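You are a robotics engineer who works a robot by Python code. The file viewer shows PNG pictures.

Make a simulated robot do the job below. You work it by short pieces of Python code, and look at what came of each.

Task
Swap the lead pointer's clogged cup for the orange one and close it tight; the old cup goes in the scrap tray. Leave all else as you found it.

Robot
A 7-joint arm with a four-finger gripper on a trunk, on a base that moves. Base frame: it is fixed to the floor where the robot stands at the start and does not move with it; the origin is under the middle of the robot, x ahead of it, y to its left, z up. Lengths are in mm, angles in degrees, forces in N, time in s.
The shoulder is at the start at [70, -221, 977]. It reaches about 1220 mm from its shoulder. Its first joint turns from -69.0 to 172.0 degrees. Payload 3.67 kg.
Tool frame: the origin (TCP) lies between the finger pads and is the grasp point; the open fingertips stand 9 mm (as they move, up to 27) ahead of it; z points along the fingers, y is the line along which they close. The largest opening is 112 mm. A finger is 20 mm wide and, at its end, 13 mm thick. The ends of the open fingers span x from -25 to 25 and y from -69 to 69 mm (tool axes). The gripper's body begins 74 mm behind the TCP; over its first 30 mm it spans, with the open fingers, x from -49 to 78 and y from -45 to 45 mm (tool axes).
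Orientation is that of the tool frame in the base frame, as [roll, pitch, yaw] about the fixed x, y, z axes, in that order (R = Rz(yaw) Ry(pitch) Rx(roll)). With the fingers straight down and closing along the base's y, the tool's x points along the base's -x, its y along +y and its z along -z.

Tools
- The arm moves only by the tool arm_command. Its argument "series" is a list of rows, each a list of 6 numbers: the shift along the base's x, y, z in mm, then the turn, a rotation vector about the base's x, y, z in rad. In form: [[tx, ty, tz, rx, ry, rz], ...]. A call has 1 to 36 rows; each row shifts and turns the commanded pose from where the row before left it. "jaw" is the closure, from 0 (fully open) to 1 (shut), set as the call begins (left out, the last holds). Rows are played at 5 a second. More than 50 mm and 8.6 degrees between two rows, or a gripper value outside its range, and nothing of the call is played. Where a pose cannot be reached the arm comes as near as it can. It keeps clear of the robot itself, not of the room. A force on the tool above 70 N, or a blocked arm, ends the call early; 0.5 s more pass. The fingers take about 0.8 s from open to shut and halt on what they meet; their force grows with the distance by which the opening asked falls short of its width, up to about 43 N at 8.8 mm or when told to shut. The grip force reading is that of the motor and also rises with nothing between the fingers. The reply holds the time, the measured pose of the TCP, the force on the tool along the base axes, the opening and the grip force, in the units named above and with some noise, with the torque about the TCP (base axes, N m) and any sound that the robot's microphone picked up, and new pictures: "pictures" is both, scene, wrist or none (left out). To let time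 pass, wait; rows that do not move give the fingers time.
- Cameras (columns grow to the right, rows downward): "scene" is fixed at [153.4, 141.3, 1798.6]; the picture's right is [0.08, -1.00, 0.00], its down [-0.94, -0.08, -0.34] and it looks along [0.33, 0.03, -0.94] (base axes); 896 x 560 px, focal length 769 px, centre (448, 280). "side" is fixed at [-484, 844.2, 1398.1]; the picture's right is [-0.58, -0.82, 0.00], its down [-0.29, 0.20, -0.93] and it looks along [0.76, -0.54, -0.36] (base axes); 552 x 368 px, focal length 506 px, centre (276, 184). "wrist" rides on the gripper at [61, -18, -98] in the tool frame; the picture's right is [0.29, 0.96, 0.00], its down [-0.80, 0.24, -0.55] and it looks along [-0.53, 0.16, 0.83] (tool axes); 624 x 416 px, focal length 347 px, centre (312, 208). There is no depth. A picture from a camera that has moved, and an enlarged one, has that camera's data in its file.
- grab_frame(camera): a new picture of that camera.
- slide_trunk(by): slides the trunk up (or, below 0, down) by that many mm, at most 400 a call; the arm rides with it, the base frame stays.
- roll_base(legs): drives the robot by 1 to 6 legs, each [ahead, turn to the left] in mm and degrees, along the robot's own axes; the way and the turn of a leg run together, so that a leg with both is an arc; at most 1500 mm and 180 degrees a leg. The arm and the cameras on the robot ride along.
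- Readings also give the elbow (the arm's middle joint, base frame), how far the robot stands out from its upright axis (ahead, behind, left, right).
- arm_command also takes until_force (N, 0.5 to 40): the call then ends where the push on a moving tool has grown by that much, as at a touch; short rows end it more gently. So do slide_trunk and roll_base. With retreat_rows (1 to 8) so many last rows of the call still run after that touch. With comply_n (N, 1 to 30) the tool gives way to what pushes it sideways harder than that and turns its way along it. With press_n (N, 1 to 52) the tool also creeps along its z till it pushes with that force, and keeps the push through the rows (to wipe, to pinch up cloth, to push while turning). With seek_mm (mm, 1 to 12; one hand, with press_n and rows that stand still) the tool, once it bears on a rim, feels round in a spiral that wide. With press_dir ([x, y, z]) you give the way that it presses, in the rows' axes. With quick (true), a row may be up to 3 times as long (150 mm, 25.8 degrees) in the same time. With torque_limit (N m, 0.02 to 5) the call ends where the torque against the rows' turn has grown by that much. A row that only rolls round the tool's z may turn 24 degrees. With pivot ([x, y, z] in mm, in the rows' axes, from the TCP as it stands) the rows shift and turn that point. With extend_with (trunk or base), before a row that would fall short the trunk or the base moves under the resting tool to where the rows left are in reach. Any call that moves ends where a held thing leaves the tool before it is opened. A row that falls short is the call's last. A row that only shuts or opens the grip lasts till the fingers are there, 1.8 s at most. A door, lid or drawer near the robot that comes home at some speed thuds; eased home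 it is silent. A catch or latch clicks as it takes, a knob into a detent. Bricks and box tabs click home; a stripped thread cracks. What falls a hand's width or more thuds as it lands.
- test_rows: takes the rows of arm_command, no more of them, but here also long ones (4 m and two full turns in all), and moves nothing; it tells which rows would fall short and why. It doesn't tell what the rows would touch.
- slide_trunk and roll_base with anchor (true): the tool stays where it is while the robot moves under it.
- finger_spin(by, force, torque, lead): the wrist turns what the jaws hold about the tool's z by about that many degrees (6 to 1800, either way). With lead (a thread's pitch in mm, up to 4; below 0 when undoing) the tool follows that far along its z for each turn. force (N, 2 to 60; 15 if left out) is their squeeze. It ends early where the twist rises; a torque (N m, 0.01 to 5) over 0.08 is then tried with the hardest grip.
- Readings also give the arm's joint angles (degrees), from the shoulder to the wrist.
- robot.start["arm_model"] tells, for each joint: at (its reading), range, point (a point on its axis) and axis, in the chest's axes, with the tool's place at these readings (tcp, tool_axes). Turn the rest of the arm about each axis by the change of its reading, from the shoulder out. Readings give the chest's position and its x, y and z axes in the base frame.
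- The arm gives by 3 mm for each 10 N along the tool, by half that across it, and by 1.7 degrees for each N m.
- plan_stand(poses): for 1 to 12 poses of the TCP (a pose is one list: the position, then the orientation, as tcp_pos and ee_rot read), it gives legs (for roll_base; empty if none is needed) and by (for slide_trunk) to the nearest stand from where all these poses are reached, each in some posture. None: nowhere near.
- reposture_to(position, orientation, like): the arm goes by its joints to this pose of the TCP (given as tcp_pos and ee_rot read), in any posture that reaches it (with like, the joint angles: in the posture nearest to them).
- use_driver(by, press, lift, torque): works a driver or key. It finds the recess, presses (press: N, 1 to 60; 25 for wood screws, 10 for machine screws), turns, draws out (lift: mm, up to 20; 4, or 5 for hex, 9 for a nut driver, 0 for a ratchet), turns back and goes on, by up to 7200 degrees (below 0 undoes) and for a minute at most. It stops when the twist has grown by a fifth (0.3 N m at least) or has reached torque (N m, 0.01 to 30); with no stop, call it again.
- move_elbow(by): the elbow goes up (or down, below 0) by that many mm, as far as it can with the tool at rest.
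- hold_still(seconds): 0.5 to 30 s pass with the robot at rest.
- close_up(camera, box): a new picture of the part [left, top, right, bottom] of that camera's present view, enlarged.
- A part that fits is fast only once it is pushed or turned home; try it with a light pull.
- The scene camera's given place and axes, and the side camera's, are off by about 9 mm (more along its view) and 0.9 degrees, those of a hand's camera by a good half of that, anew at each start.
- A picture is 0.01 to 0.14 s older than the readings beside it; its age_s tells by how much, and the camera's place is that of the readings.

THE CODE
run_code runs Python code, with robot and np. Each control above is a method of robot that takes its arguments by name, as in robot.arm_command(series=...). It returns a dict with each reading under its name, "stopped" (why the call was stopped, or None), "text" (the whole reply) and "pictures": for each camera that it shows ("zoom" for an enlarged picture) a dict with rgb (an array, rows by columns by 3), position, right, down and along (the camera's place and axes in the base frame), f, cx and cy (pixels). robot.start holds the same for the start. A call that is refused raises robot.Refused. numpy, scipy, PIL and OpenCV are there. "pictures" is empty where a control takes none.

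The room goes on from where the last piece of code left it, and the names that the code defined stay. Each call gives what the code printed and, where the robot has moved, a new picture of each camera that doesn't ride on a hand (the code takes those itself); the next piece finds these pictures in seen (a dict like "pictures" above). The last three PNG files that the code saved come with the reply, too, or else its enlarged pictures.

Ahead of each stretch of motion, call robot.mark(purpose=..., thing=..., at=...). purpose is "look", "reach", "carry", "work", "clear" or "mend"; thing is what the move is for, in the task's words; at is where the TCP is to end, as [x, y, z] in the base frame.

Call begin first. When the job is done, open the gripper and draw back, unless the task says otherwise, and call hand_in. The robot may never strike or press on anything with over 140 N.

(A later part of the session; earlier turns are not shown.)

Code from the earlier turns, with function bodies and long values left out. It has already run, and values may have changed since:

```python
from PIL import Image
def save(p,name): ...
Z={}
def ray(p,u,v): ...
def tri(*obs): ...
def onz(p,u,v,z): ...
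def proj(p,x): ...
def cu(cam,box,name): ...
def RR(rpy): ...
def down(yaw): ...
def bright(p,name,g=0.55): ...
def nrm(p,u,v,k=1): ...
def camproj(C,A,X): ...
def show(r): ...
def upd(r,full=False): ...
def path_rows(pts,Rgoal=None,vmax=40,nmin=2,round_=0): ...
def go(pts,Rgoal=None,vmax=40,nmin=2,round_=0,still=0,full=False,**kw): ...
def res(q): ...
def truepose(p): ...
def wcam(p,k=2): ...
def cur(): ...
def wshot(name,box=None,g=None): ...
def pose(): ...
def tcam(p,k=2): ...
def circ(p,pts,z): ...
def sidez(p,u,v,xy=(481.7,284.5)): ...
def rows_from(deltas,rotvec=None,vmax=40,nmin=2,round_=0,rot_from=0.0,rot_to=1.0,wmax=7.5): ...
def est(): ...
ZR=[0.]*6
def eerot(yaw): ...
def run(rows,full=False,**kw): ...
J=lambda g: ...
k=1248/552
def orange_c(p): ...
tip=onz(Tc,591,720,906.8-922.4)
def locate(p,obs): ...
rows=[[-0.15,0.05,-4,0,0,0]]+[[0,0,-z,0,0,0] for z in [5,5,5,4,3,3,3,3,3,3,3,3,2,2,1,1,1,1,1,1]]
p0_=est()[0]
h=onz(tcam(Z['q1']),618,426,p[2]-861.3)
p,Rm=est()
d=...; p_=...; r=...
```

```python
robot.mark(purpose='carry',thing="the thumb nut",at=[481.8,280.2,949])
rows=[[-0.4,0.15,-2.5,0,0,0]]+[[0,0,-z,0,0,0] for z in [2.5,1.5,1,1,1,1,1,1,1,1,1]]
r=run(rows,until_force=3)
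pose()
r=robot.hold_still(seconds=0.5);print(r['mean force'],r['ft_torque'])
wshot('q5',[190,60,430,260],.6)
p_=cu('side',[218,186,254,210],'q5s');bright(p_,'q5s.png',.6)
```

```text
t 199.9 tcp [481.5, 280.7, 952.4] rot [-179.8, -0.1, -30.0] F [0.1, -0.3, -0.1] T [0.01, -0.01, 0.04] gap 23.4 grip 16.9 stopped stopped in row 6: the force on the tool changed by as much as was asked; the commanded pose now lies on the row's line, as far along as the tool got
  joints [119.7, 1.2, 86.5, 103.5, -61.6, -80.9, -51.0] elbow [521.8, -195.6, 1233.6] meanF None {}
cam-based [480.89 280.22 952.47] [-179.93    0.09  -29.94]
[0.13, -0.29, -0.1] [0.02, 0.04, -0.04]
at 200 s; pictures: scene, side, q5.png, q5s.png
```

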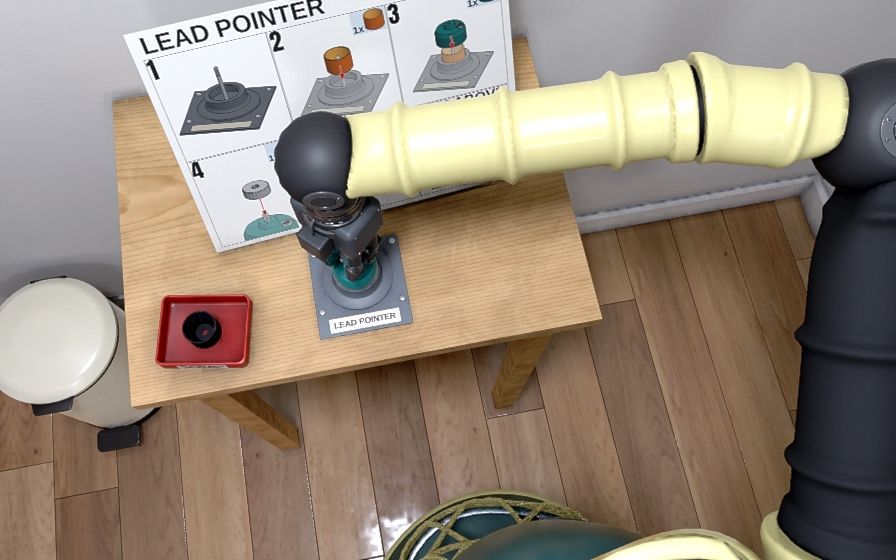

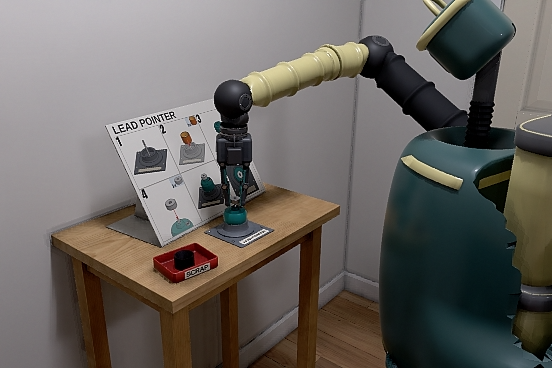

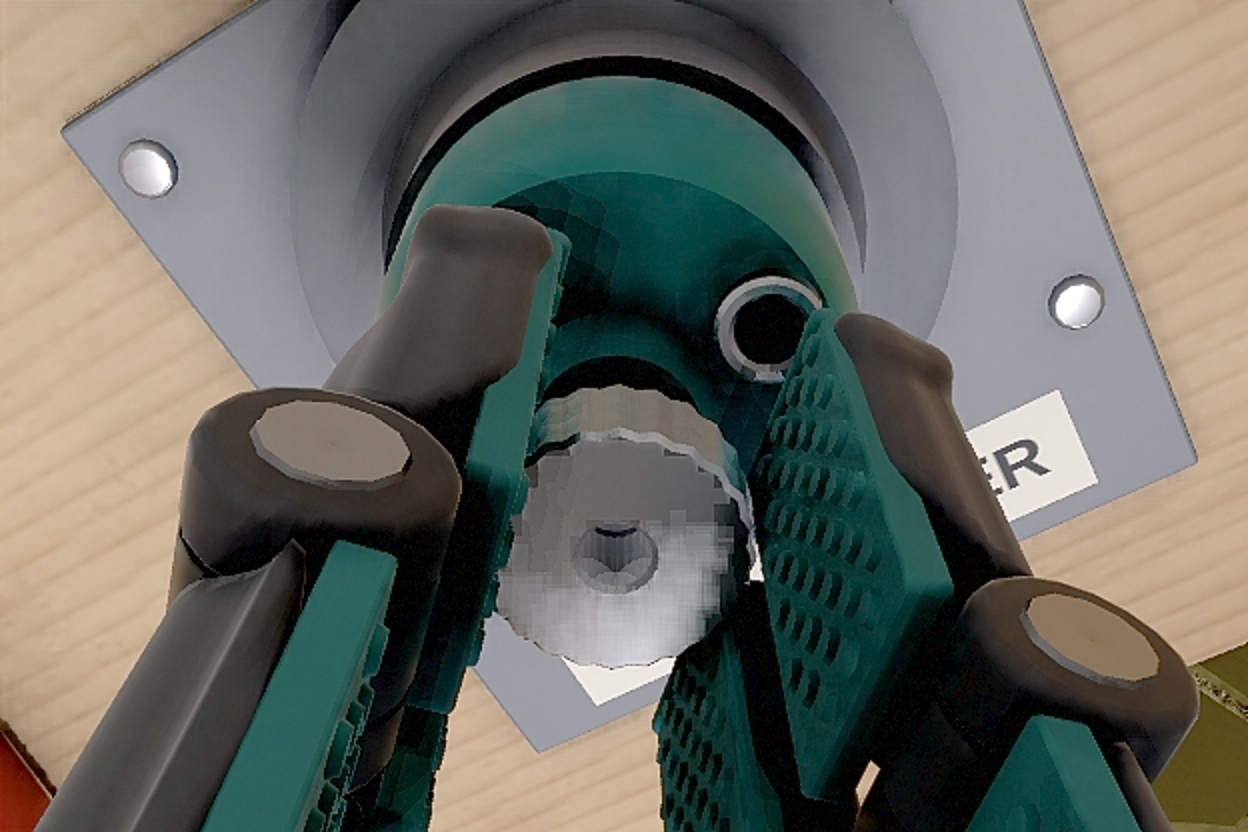

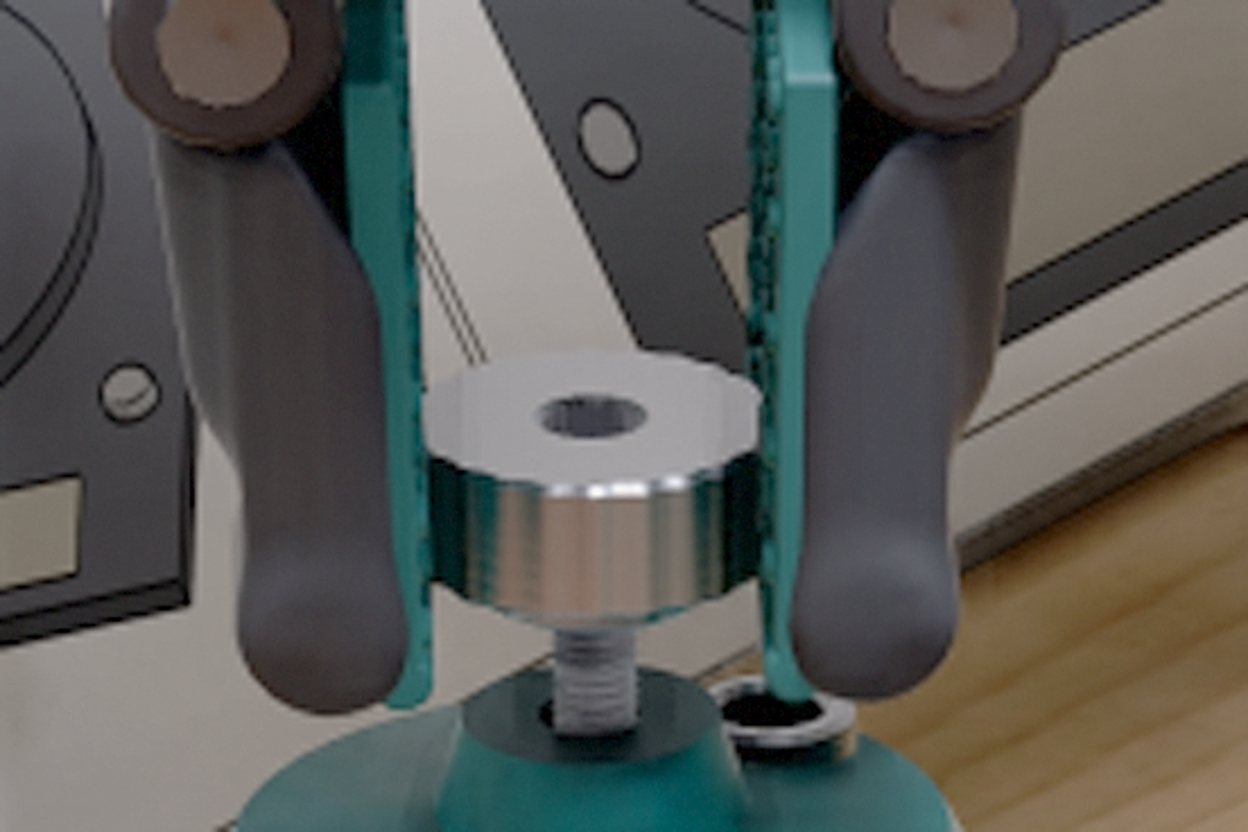

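```python
fq=locate(Z['q5'],{'rL':(148,168),'rR':(1076,301),'cR':(1198,462)});print('q5 tip',fq(tip))
fq4=locate(Z['q4'],{'rL':(185,297),'rR':(1004,415),'cR':(1111,555)});print('q4 tip',fq4(tip))
fc=locate(Z['c1'],{'rL':(118,356),'rR':(1054,491),'cR':(1171,644)});print('c1 tip',fc(tip),'seen',onz(tcam(Z['c1']),591,707,fc(tip)[2]))
fc=locate(Z['m5'],{'rL':(67,277),'rR':(1110,419),'cR':(1235,586)});print('m5 tip',fc(tip),'seen',onz(tcam(Z['m5']),599,728,fc(tip)[2]))
pts=[(618,428),(618,667),(756,550),(530,462),(705,462),(525,638),(700,640)]
for z in (18,18.6,19.2): print('nut',z,circ(Z['q5'],pts,z),onz(tcam(Z['q5']),616,556,z))
for nm,pts,zz in [('q5',[(622,172),(540,188),(700,187),(770,238)],952.4),('n6',[(618,180),(540,194),(700,196),(770,244)],954.3),('n4',[(620,208),(700,222),(770,262)],945.9)]:
    print(nm,onz(tcam(Z[nm]),*pts[0],zz-903))
wshot('q5z',[245,85,375,235],.45);
```

```text
fit [-0.07  0.91 47.03 -0.32] res 1.1603924150649618
q5 tip [-0.75 -0.12 31.43]
fit [-1.    1.11 54.32 -0.43] res 2.7770794964387733
q4 tip [-1.63  0.07 38.72]
fit [ 0.03 -0.5  23.11 -0.37] res 2.591101832791651
c1 tip [-0.61 -1.59  7.51] seen [-0.01 -1.09  7.51]
fit [-0.16  0.61 -0.75 -0.09] res 0.8641660244852574
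m5 tip [ -0.79  -0.41 -16.35] seen [ -0.66  -0.38 -16.35]
nut 18 (array([-0.59, -0.07]), np.float64(26.150089300525586), np.float64(0.41373436766789595)) [-0.66 -0.12 18.  ]
nut 18.6 (array([-0.95,  0.04]), np.float64(26.28595487072252), np.float64(0.41588396857851073)) [-1.02 -0.01 18.6 ]
nut 19.2 (array([-1.31,  0.15]), np.float64(26.42182044091947), np.float64(0.4180335694891344)) [-1.39  0.1  19.2 ]
q5 [25.04 -6.55 49.4 ]
n6 [23.55 -6.52 51.3 ]
n4 [23.52 -6.41 42.9 ]
at 200 s; pictures: q5z.png
```

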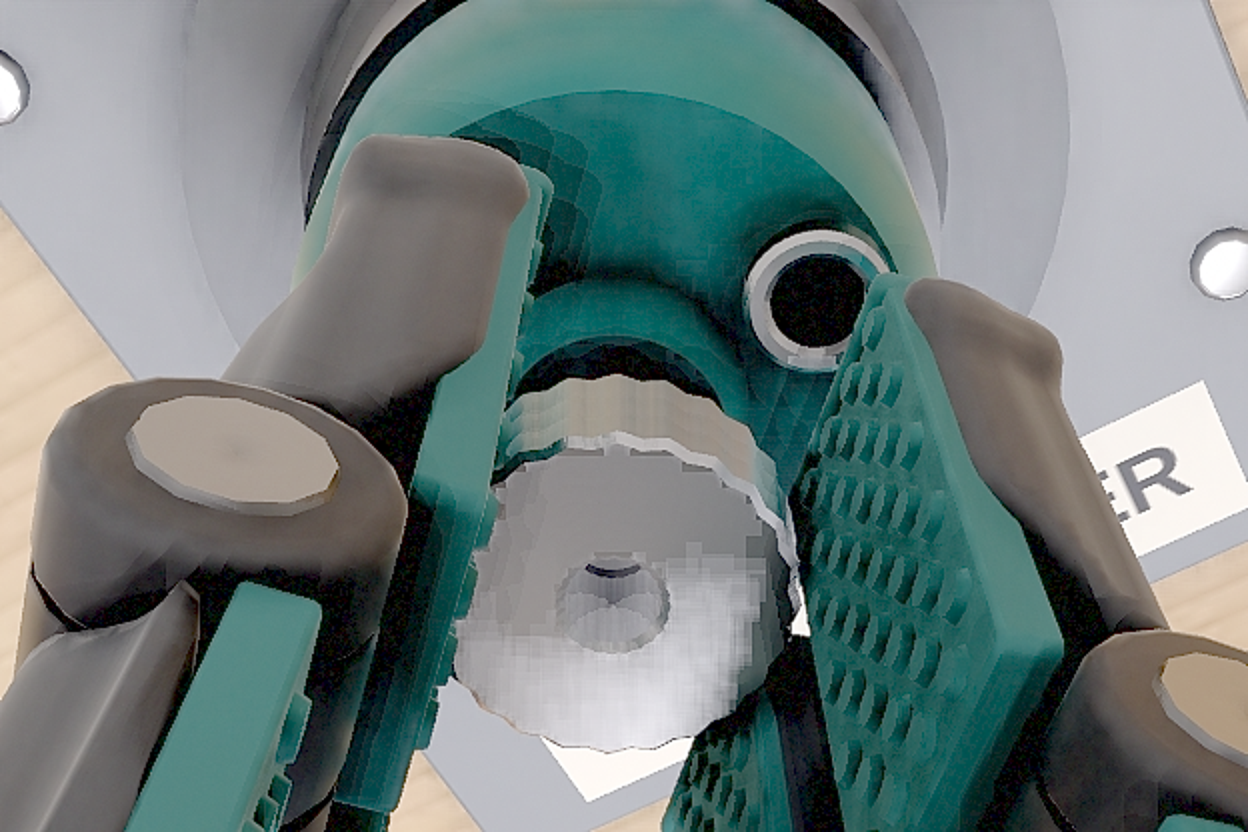

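```python
rows=[[0.6,-0.4,0,0,0,0]]+[[0,0,-z,0,0,0] for z in [.7,.7,.7,.7,.7,.7,.7,.7]]
r=run(rows,until_force=5)
pose()
r=robot.hold_still(seconds=0.5);print(r['mean force'],r['ft_torque'])
wshot('q6',[190,60,430,260],.6)
p_=cu('side',[218,186,254,210],'q6s');bright(p_,'q6s.png',.6)
```

```text
t 202.4 tcp [481.7, 280.1, 947.6] rot [-179.9, -0.1, -30.0] F [0.8, -4.0, -0.5] T [-0.1, -0.01, -0.02] gap 23.4 grip 16.7 stopped None
  joints [119.6, 1.1, 86.1, 103.5, -61.8, -80.6, -51.0] elbow [523.5, -192.0, 1231.6] meanF None {}
cam-based [482.79 280.76 948.7 ] [179.98  -0.1  -29.97]
[1.79, -3.06, 0.12] [-0.12, -0.03, -0.02]
at 203 s; pictures: scene, side, q6.png, q6s.png
```

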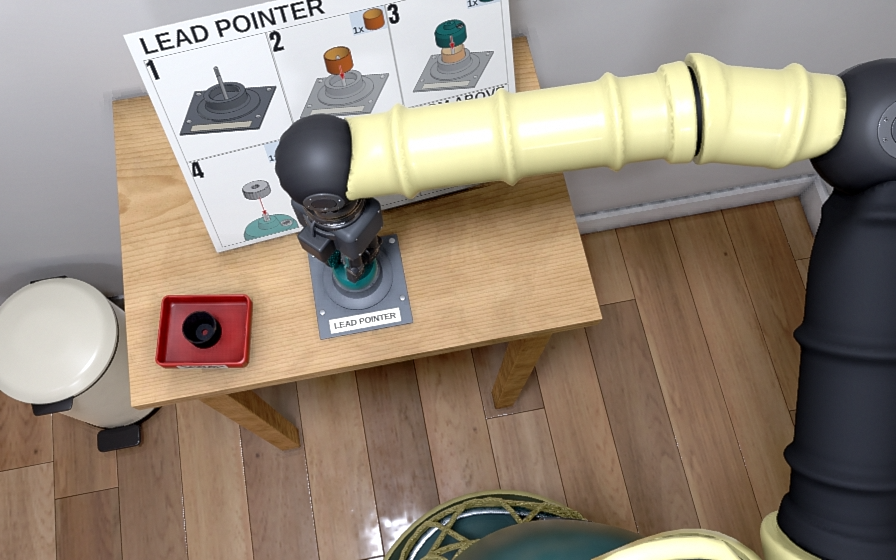

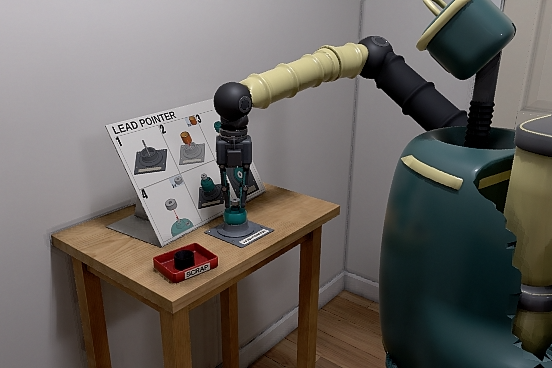

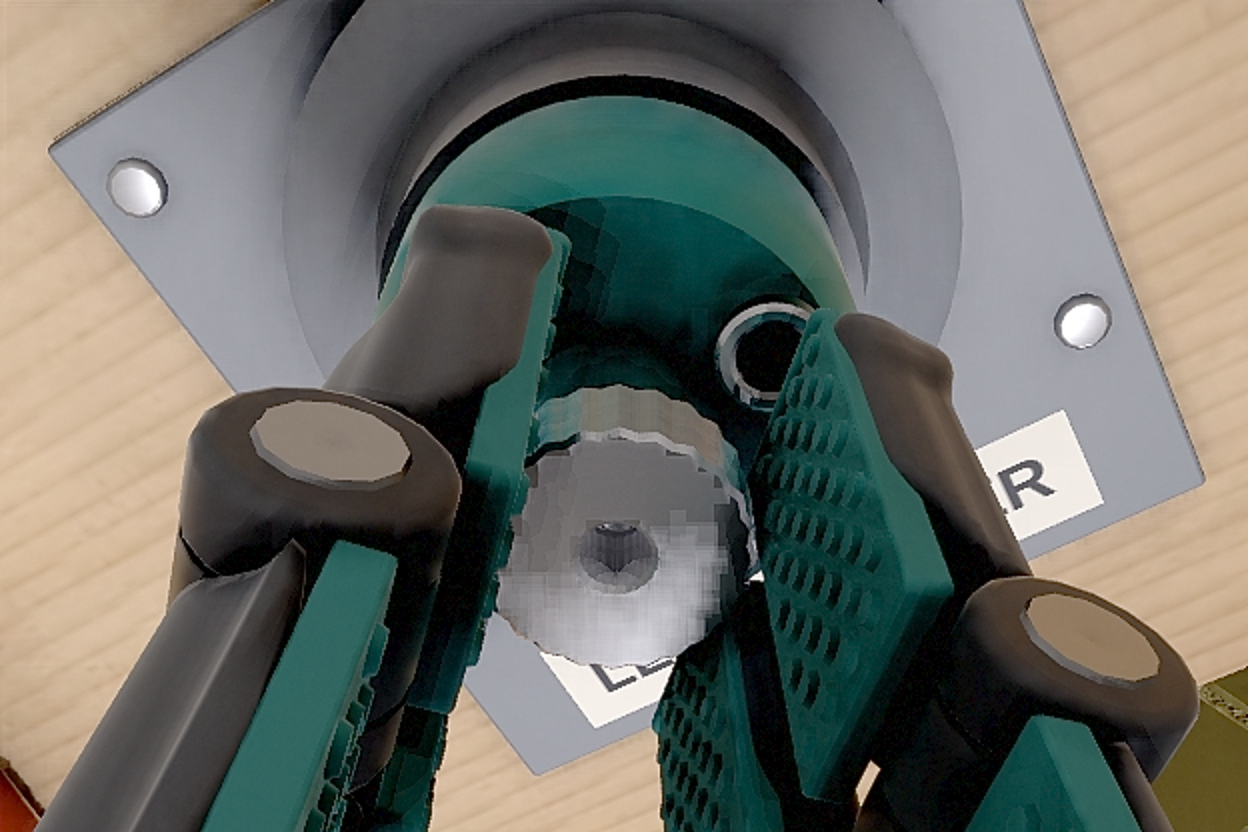

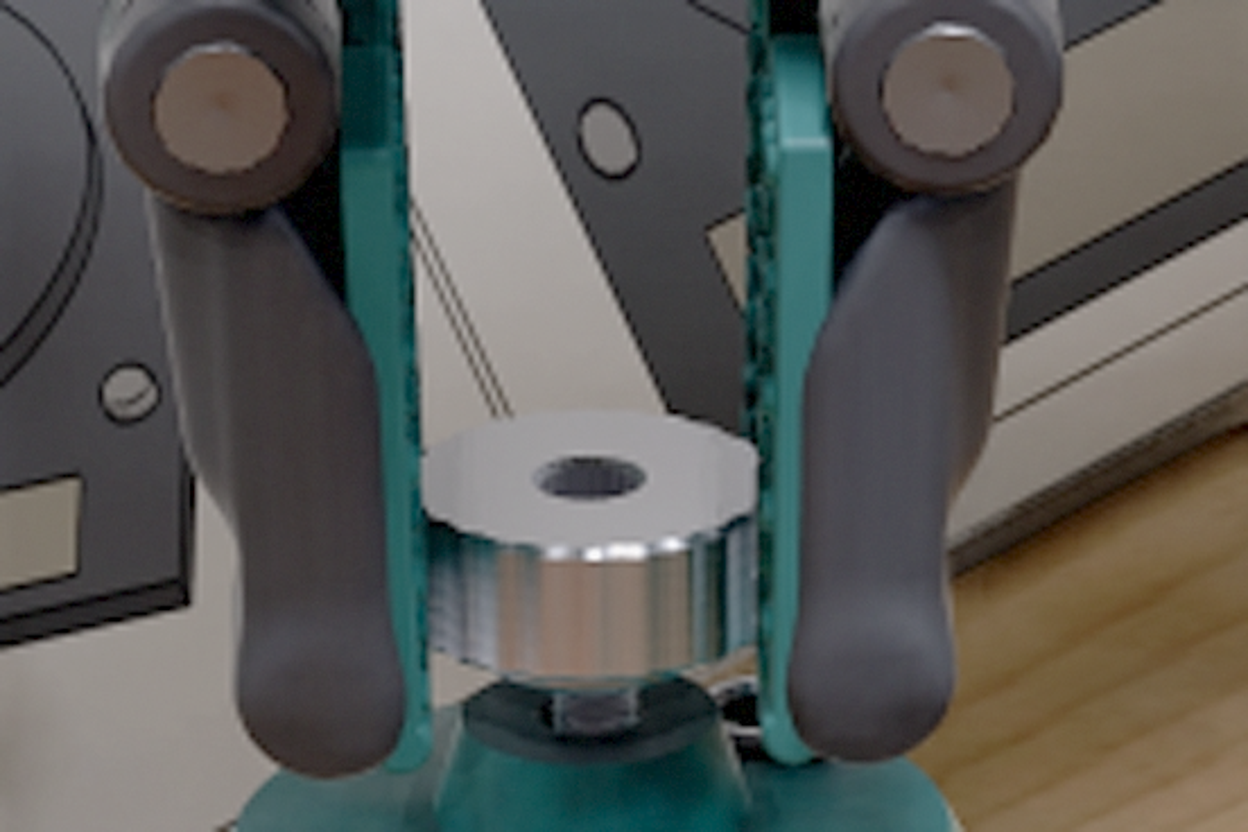

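```python
robot.mark(purpose='work',thing="the thumb nut",at=[482,280,944.6])
rows=[[0.5,-0.9,0,0,0,0]]+[[0,0,-z,0,0,0] for z in [.5,.5,.5,.5]]
r=run(rows,until_force=6)
pose()
r=robot.hold_still(seconds=0.5);print(r['mean force'],r['ft_torque'])
p_=cu('side',[218,186,254,210],'q7s');bright(p_,'q7s.png',.6)
```

```text
t 204.2 tcp [481.8, 279.3, 947.5] rot [-179.9, -0.1, -30.0] F [0.0, -0.5, 3.3] T [-0.04, 0.01, 0.0] gap 23.4 grip 16.8 stopped None
  joints [119.5, 1.2, 86.0, 103.6, -61.9, -80.4, -51.1] elbow [525.9, -196.0, 1231.1] meanF None {}
cam-based [482.47 281.82 947.72] [-179.99    0.11  -29.82]
[-0.24, 0.65, 2.79] [-0.04, -0.02, 0.01]
at 205 s; pictures: scene, side, q7s.png
```

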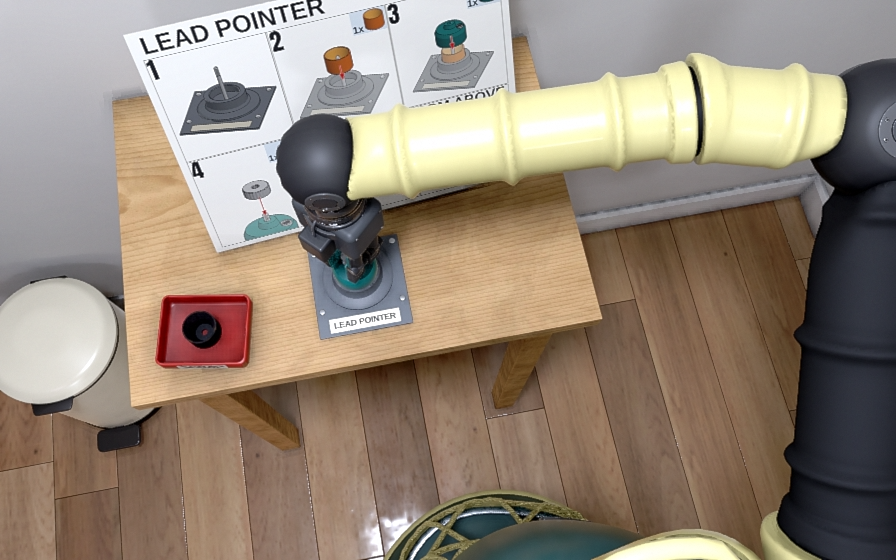

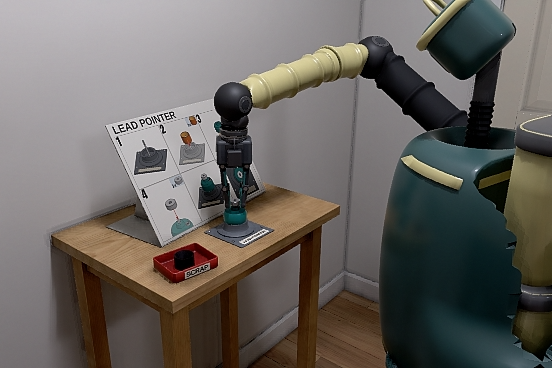

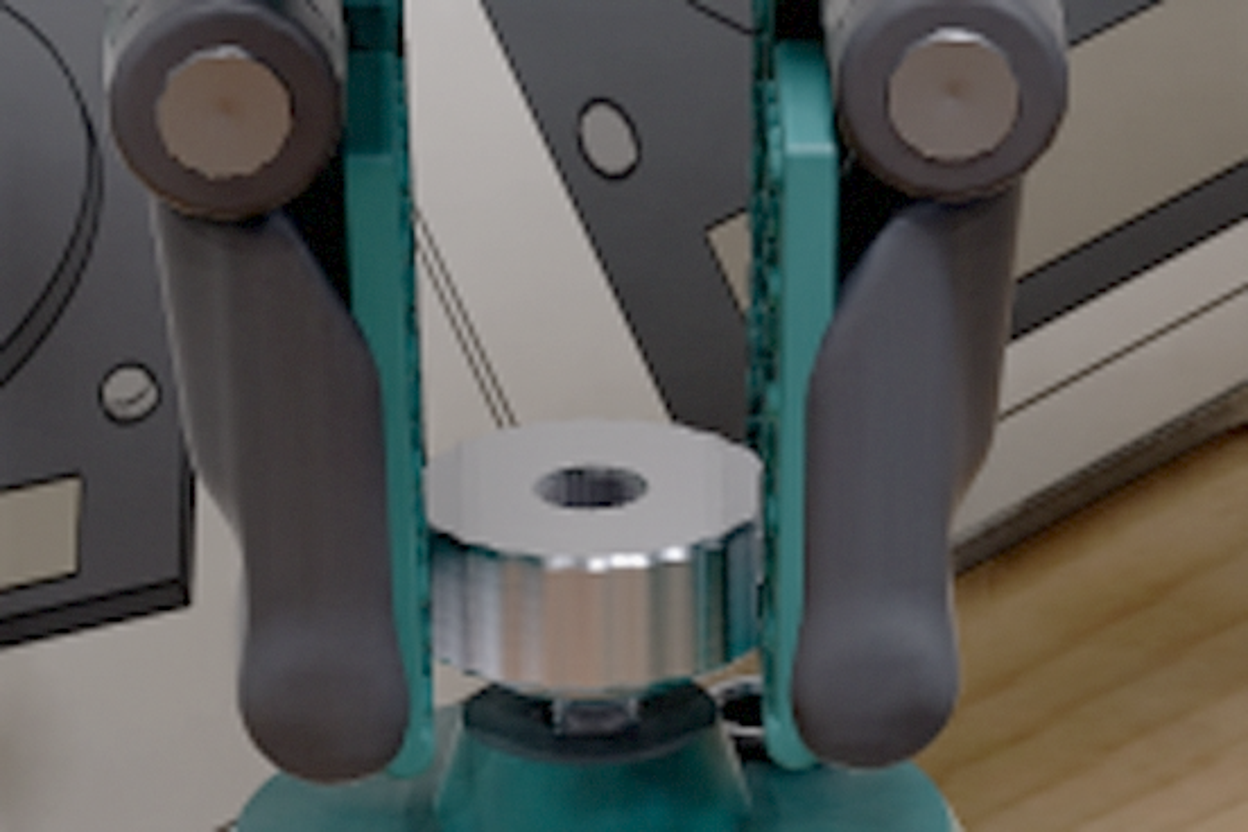

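```python
print('nut top now',sidez(Z['q7s'],591/k,487/k))
robot.mark(purpose='work',thing="the thumb nut",at=[482,280,944.6])
r=upd(robot.finger_spin(by=1800,force=15,lead=1.0),True)
pose()
wshot('q8',[190,60,430,260],.6)
p_=cu('side',[218,186,254,210],'q8s');bright(p_,'q8s.png',.6)
```

```text
nut top now [481.43 284.03 934.01]
clock: 265.0
tcp_pos: [480.6, 280.1, 951.4]
ee_rot: [179.4, -0.3, 129.7]
wrist_force: [-0.4, -0.2, -0.2]
mean force: [-0.08, 0.17, 0.03]
ft_torque: [-0.01, 0.04, 0.02]
finger_gap: 34.8
grip_force: 0.0
joint angles: [161.0, -15.4, 50.7, 103.8, -6.7, -51.9, 106.7]
elbow: [250.6, -56.0, 1431.8]
trunk travel left (down, up): [-423.0, 417.0]
robot x, y, heading: [0.5, -0.6, -0.0]
stands out: [547.0, 280.0, 346.0, 304.0]
chest position: [0.5, -0.8, 974.4]
chest axes: [[1.0, 0.0, -0.0002], [0.0, 1.0, 0.0001], [0.0002, -0.0001, 1.0]]
fingers rolled: 921.0
strokes: 6
cam-based [482.4  280.26 951.23] [179.26  -0.29 129.59]
at 265 s; pictures: scene, side, q8.png, q8s.png
```

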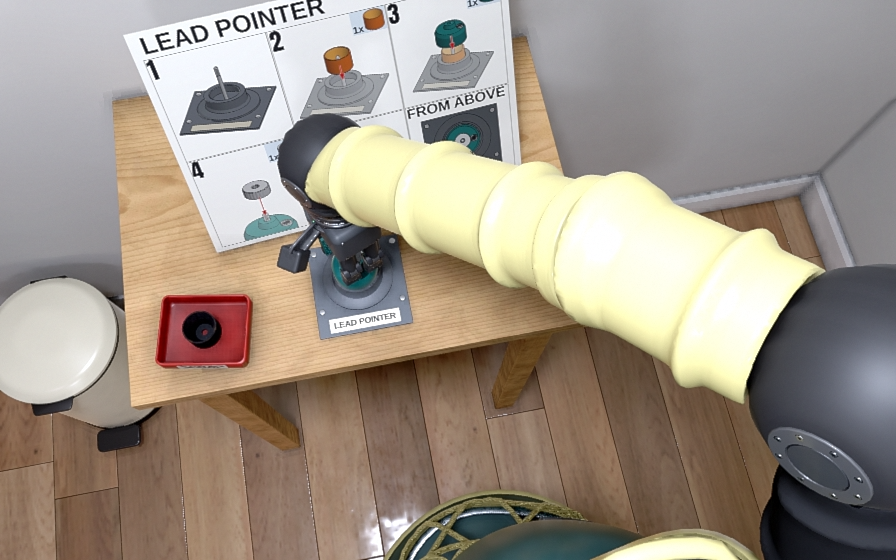

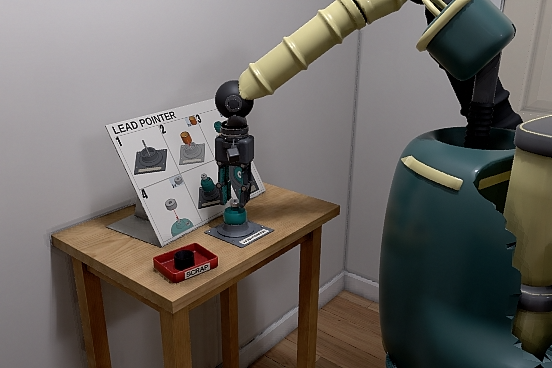

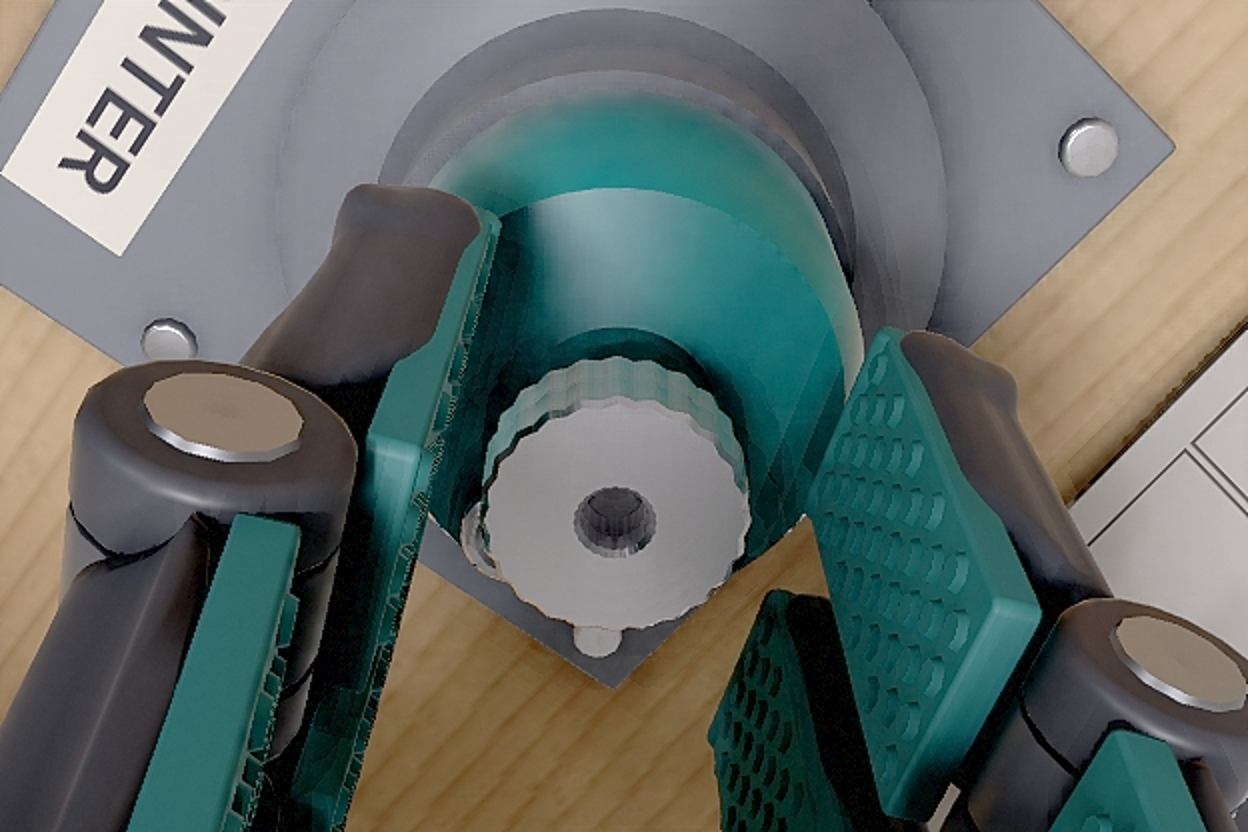

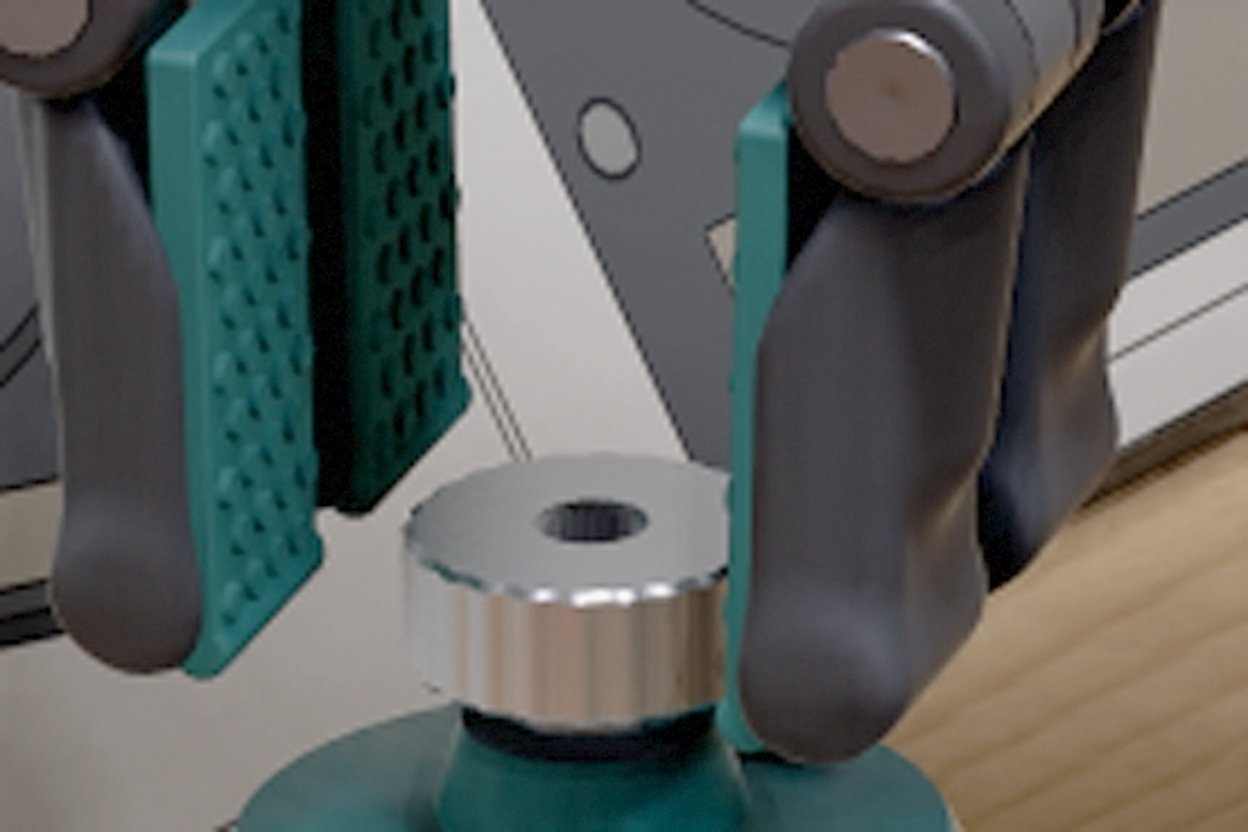

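```python
print('nut top',sidez(Z['q8s'],593/k,521/k),'orig',sidez(Z['e'],251,60))
T=tcam(Z['q8'])
zs=np.arange(10,60,.05);ds=[np.linalg.norm(onz(T,482,521,z)-onz(T,750,521,z)) for z in zs]
z=np.interp(26.2,ds,zs);print(onz(T,615,521,z),onz(T,615,521,24.0))
p,Rm=est();print(p)
zt_=Rm.apply([0,0,1])
rows=[[0,0,-2.6,0,0,0]]*2+[[0,0,0,*[float(v) for v in -zt_*np.radians(a)]] for a in [14,22,23,23,23,23,20,12]]
print(robot.test_rows(series=rows)['text'])
```

```text
nut top [481.4  283.98 931.48] orig [481.48 284.12 930.37]
[-0.23 -0.29 23.65] [-0.43 -0.22 24.  ]
[481.5  280.18 951.31]
every row is in reach
at 265 s; pictures: scene, side
```

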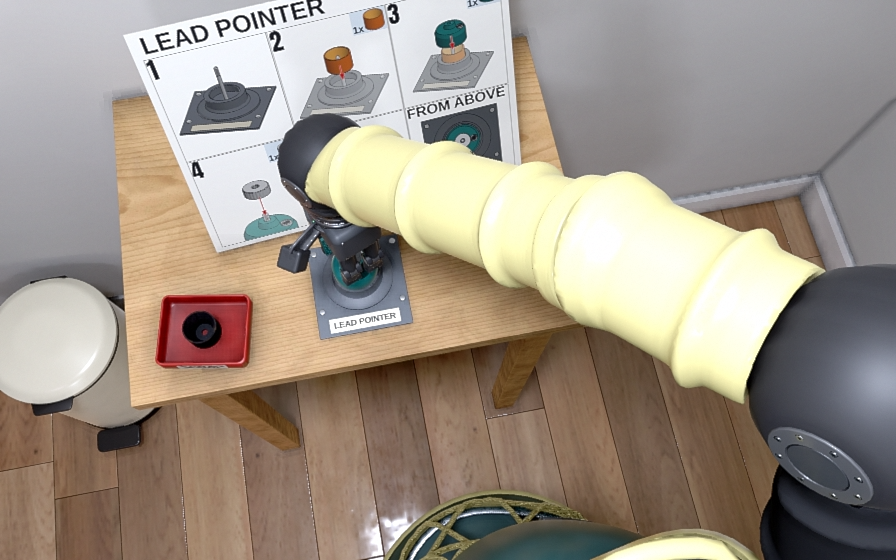

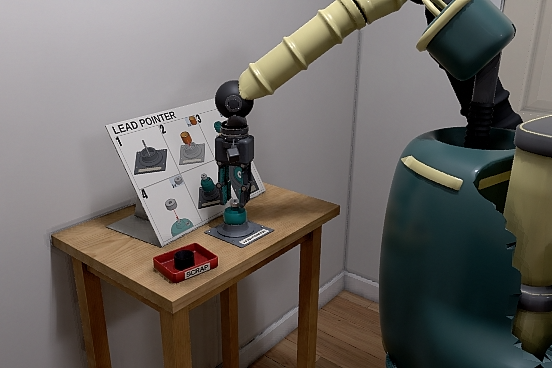

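```python
rows=[[0,0,-3,0,0,0]]*2+[[0,0,0,*[float(v) for v in -zt_*np.radians(a)]] for a in [14,22,23,23,23,23,20,12]]
robot.mark(purpose='work',thing="the thumb nut",at=[482,280,944.3])
r=run(rows+[ZR])
pose()
wshot('q9',[190,60,430,260],.6);
```

```text
t 267.6 tcp [481.9, 280.6, 944.9] rot [-179.6, 0.8, -70.3] F [0.1, -0.3, -0.4] T [-0.02, 0.03, 0.01] gap 34.8 grip 0.0 stopped None
  joints [126.0, 0.8, 80.2, 104.1, -56.2, -73.5, -14.3] elbow [498.1, -193.4, 1275.6] meanF None {}
cam-based [481.86 279.29 945.02] [-179.69    0.94  -70.2 ]
at 268 s; pictures: scene, side, q9.png
```

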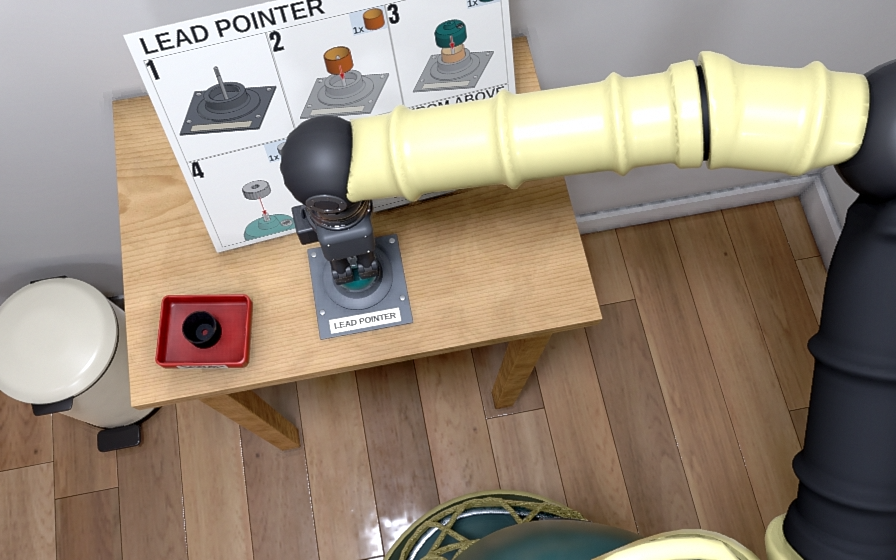

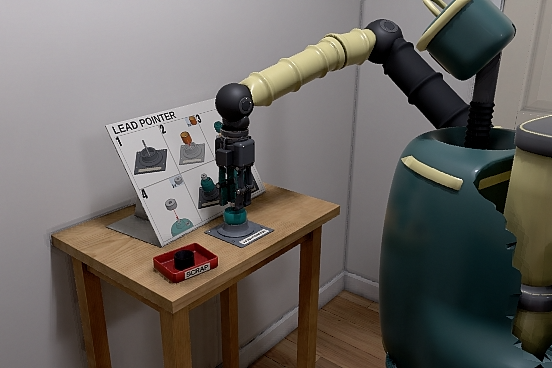

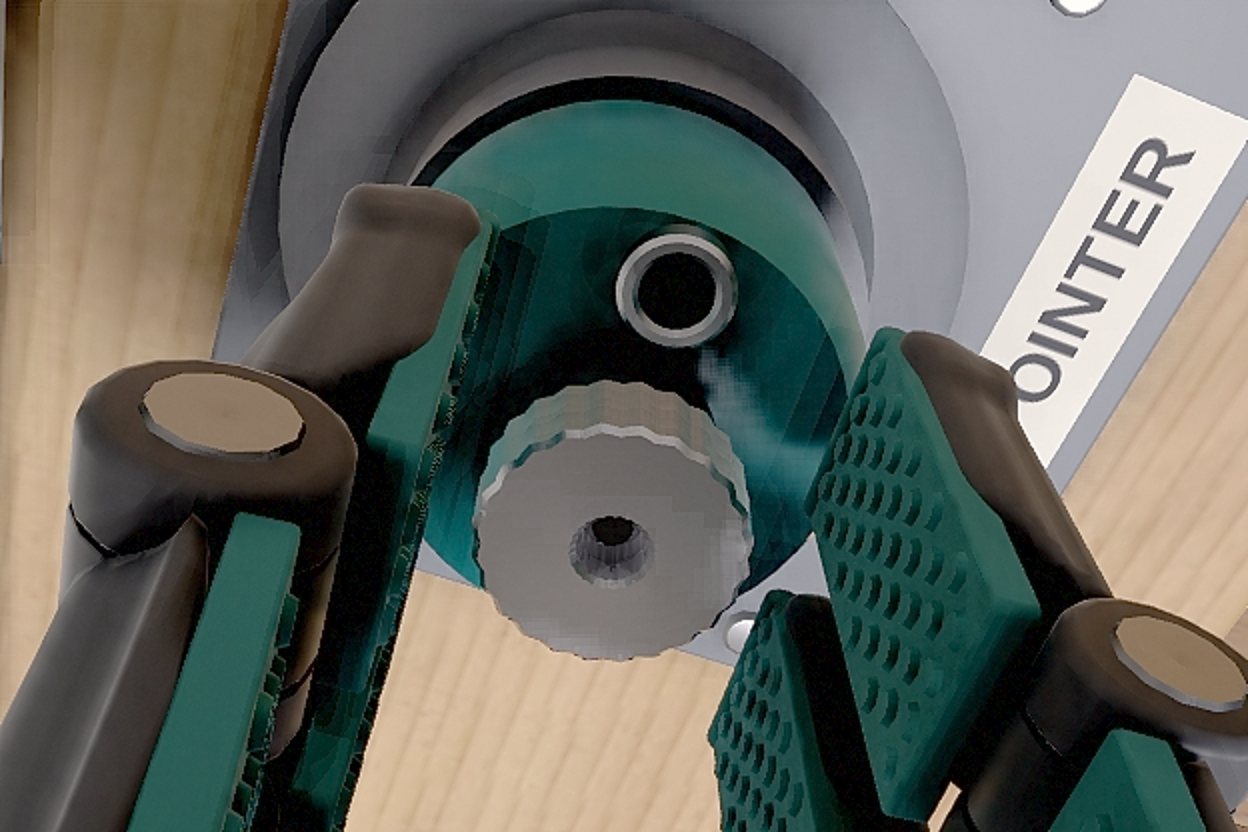

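```python
r=upd(robot.finger_spin(by=900,force=15,lead=1.0,torque=0.5),True)
pose()
wshot('q10',[190,60,430,260],.6)
p_=cu('side',[218,186,254,210],'q10s');bright(p_,'q10s.png',.6)
```

```text
clock: 316.0
tcp_pos: [482.3, 279.3, 947.1]
ee_rot: [-179.3, 0.4, -48.9]
wrist_force: [0.6, -0.6, -0.3]
mean force: [-0.06, -0.15, 0.12]
ft_torque: [-0.02, -0.01, 0.01]
finger_gap: 35.1
grip_force: 0.0
joint angles: [136.8, -2.1, 70.8, 104.0, -44.9, -64.5, -43.8]
elbow: [435.4, -166.0, 1349.0]
trunk travel left (down, up): [-425.0, 415.0]
robot x, y, heading: [0.5, -0.6, -0.0]
stands out: [560.0, 280.0, 328.0, 300.0]
chest position: [0.5, 1.0, 976.4]
chest axes: [[1.0, 0.0, -0.0002], [0.0, 1.0, 0.0001], [0.0002, -0.0001, 1.0]]
fingers rolled: 551.0
strokes: 6
stopped: the twist at the wrist rose to the torque asked for
cam-based [482.73 279.3  947.53] [-179.31    0.41  -48.85]
at 316 s; pictures: scene, side, q10.png, q10s.png
```

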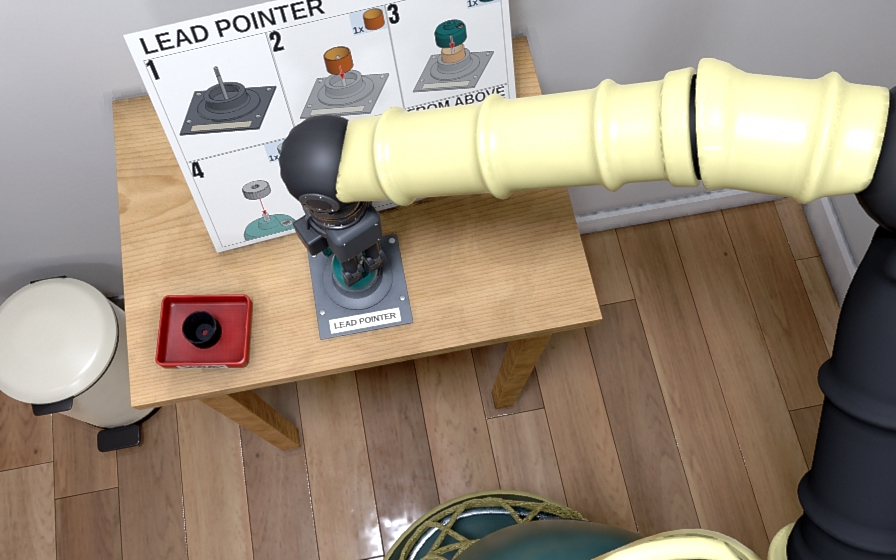

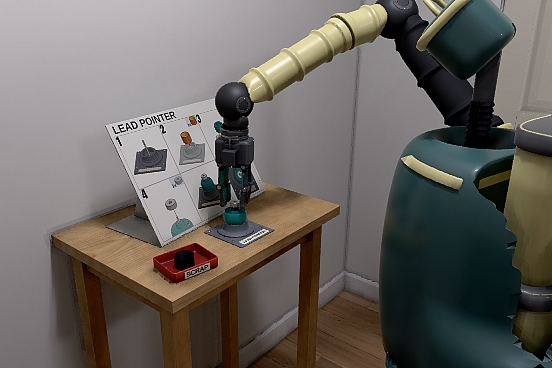

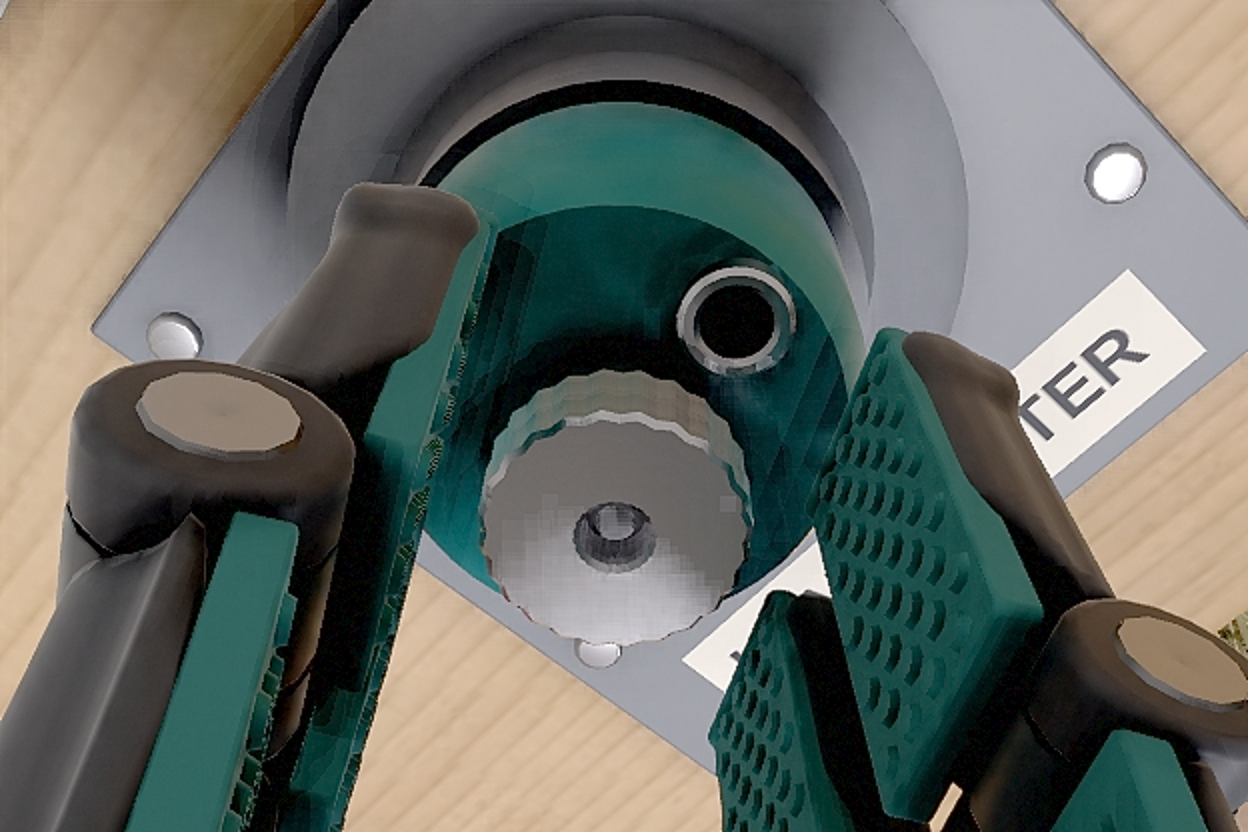

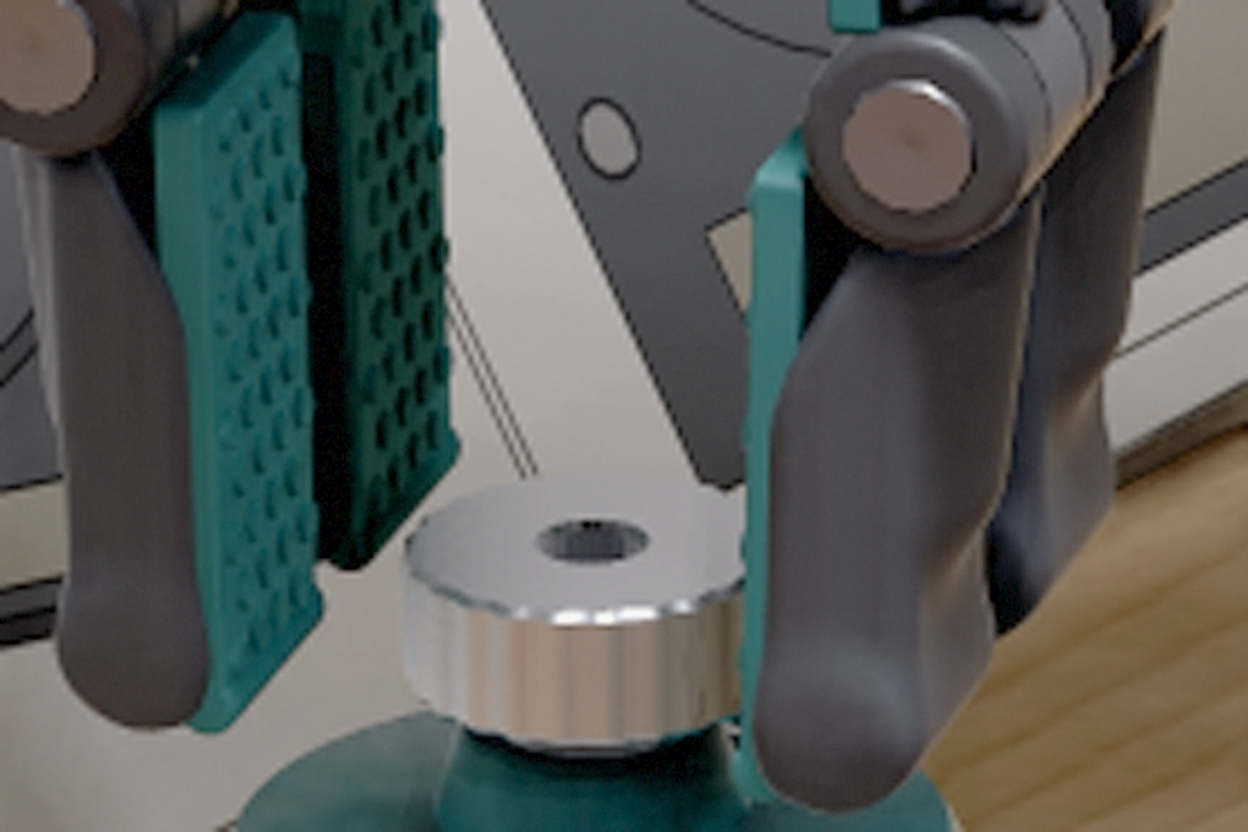

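```python
print('nut top',sidez(Z['q10s'],594/k,541/k))
p,Rm=est()
robot.mark(purpose='clear',thing="the lead pointer",at=[470,190,1090])
r=run(rows_from([[0,0,80],[470-p[0],190-p[1],1090-p[2]]],None,vmax=40,round_=45),jaw=0.0,full=True)
e2=cu('side',[200,192,278,250],'fin_side');g2=cu('scene',[290,220,430,345],'fin_scene')
a=np.vstack([Z['e']['rgb'],e2['rgb']]);Image.fromarray((255*(a/255.)**.7).astype(np.uint8)).resize((828,1104),Image.BICUBIC).save('cmp.png')
cu('scene',[140,275,280,385],'fin_tray');
```

```text
nut top [481.38 283.95 929.99]
clock: 318.0
tcp_pos: [470.7, 189.0, 1090.5]
ee_rot: [-179.2, 0.5, -48.9]
wrist_force: [-0.6, -0.7, -0.4]
ft_torque: [-0.04, 0.0, -0.02]
finger_gap: 111.7
grip_force: 0.0
joint angles: [143.8, 10.5, 75.9, 106.0, -38.7, -76.4, -48.7]
elbow: [384.9, -283.1, 1390.8]
joints allow a turn about the tool's z of: [250.0, -150.0]
trunk travel left (down, up): [-425.0, 415.0]
robot x, y, heading: [0.5, -0.6, -0.0]
stands out: [548.0, 280.0, 300.0, 356.0]
chest position: [0.5, 0.9, 976.3]
chest axes: [[1.0, 0.0, -0.0002], [0.0, 1.0, 0.0002], [0.0002, -0.0002, 1.0]]
at 318 s; pictures: scene, side, fin_scene.png, cmp.png, fin_tray.png
```

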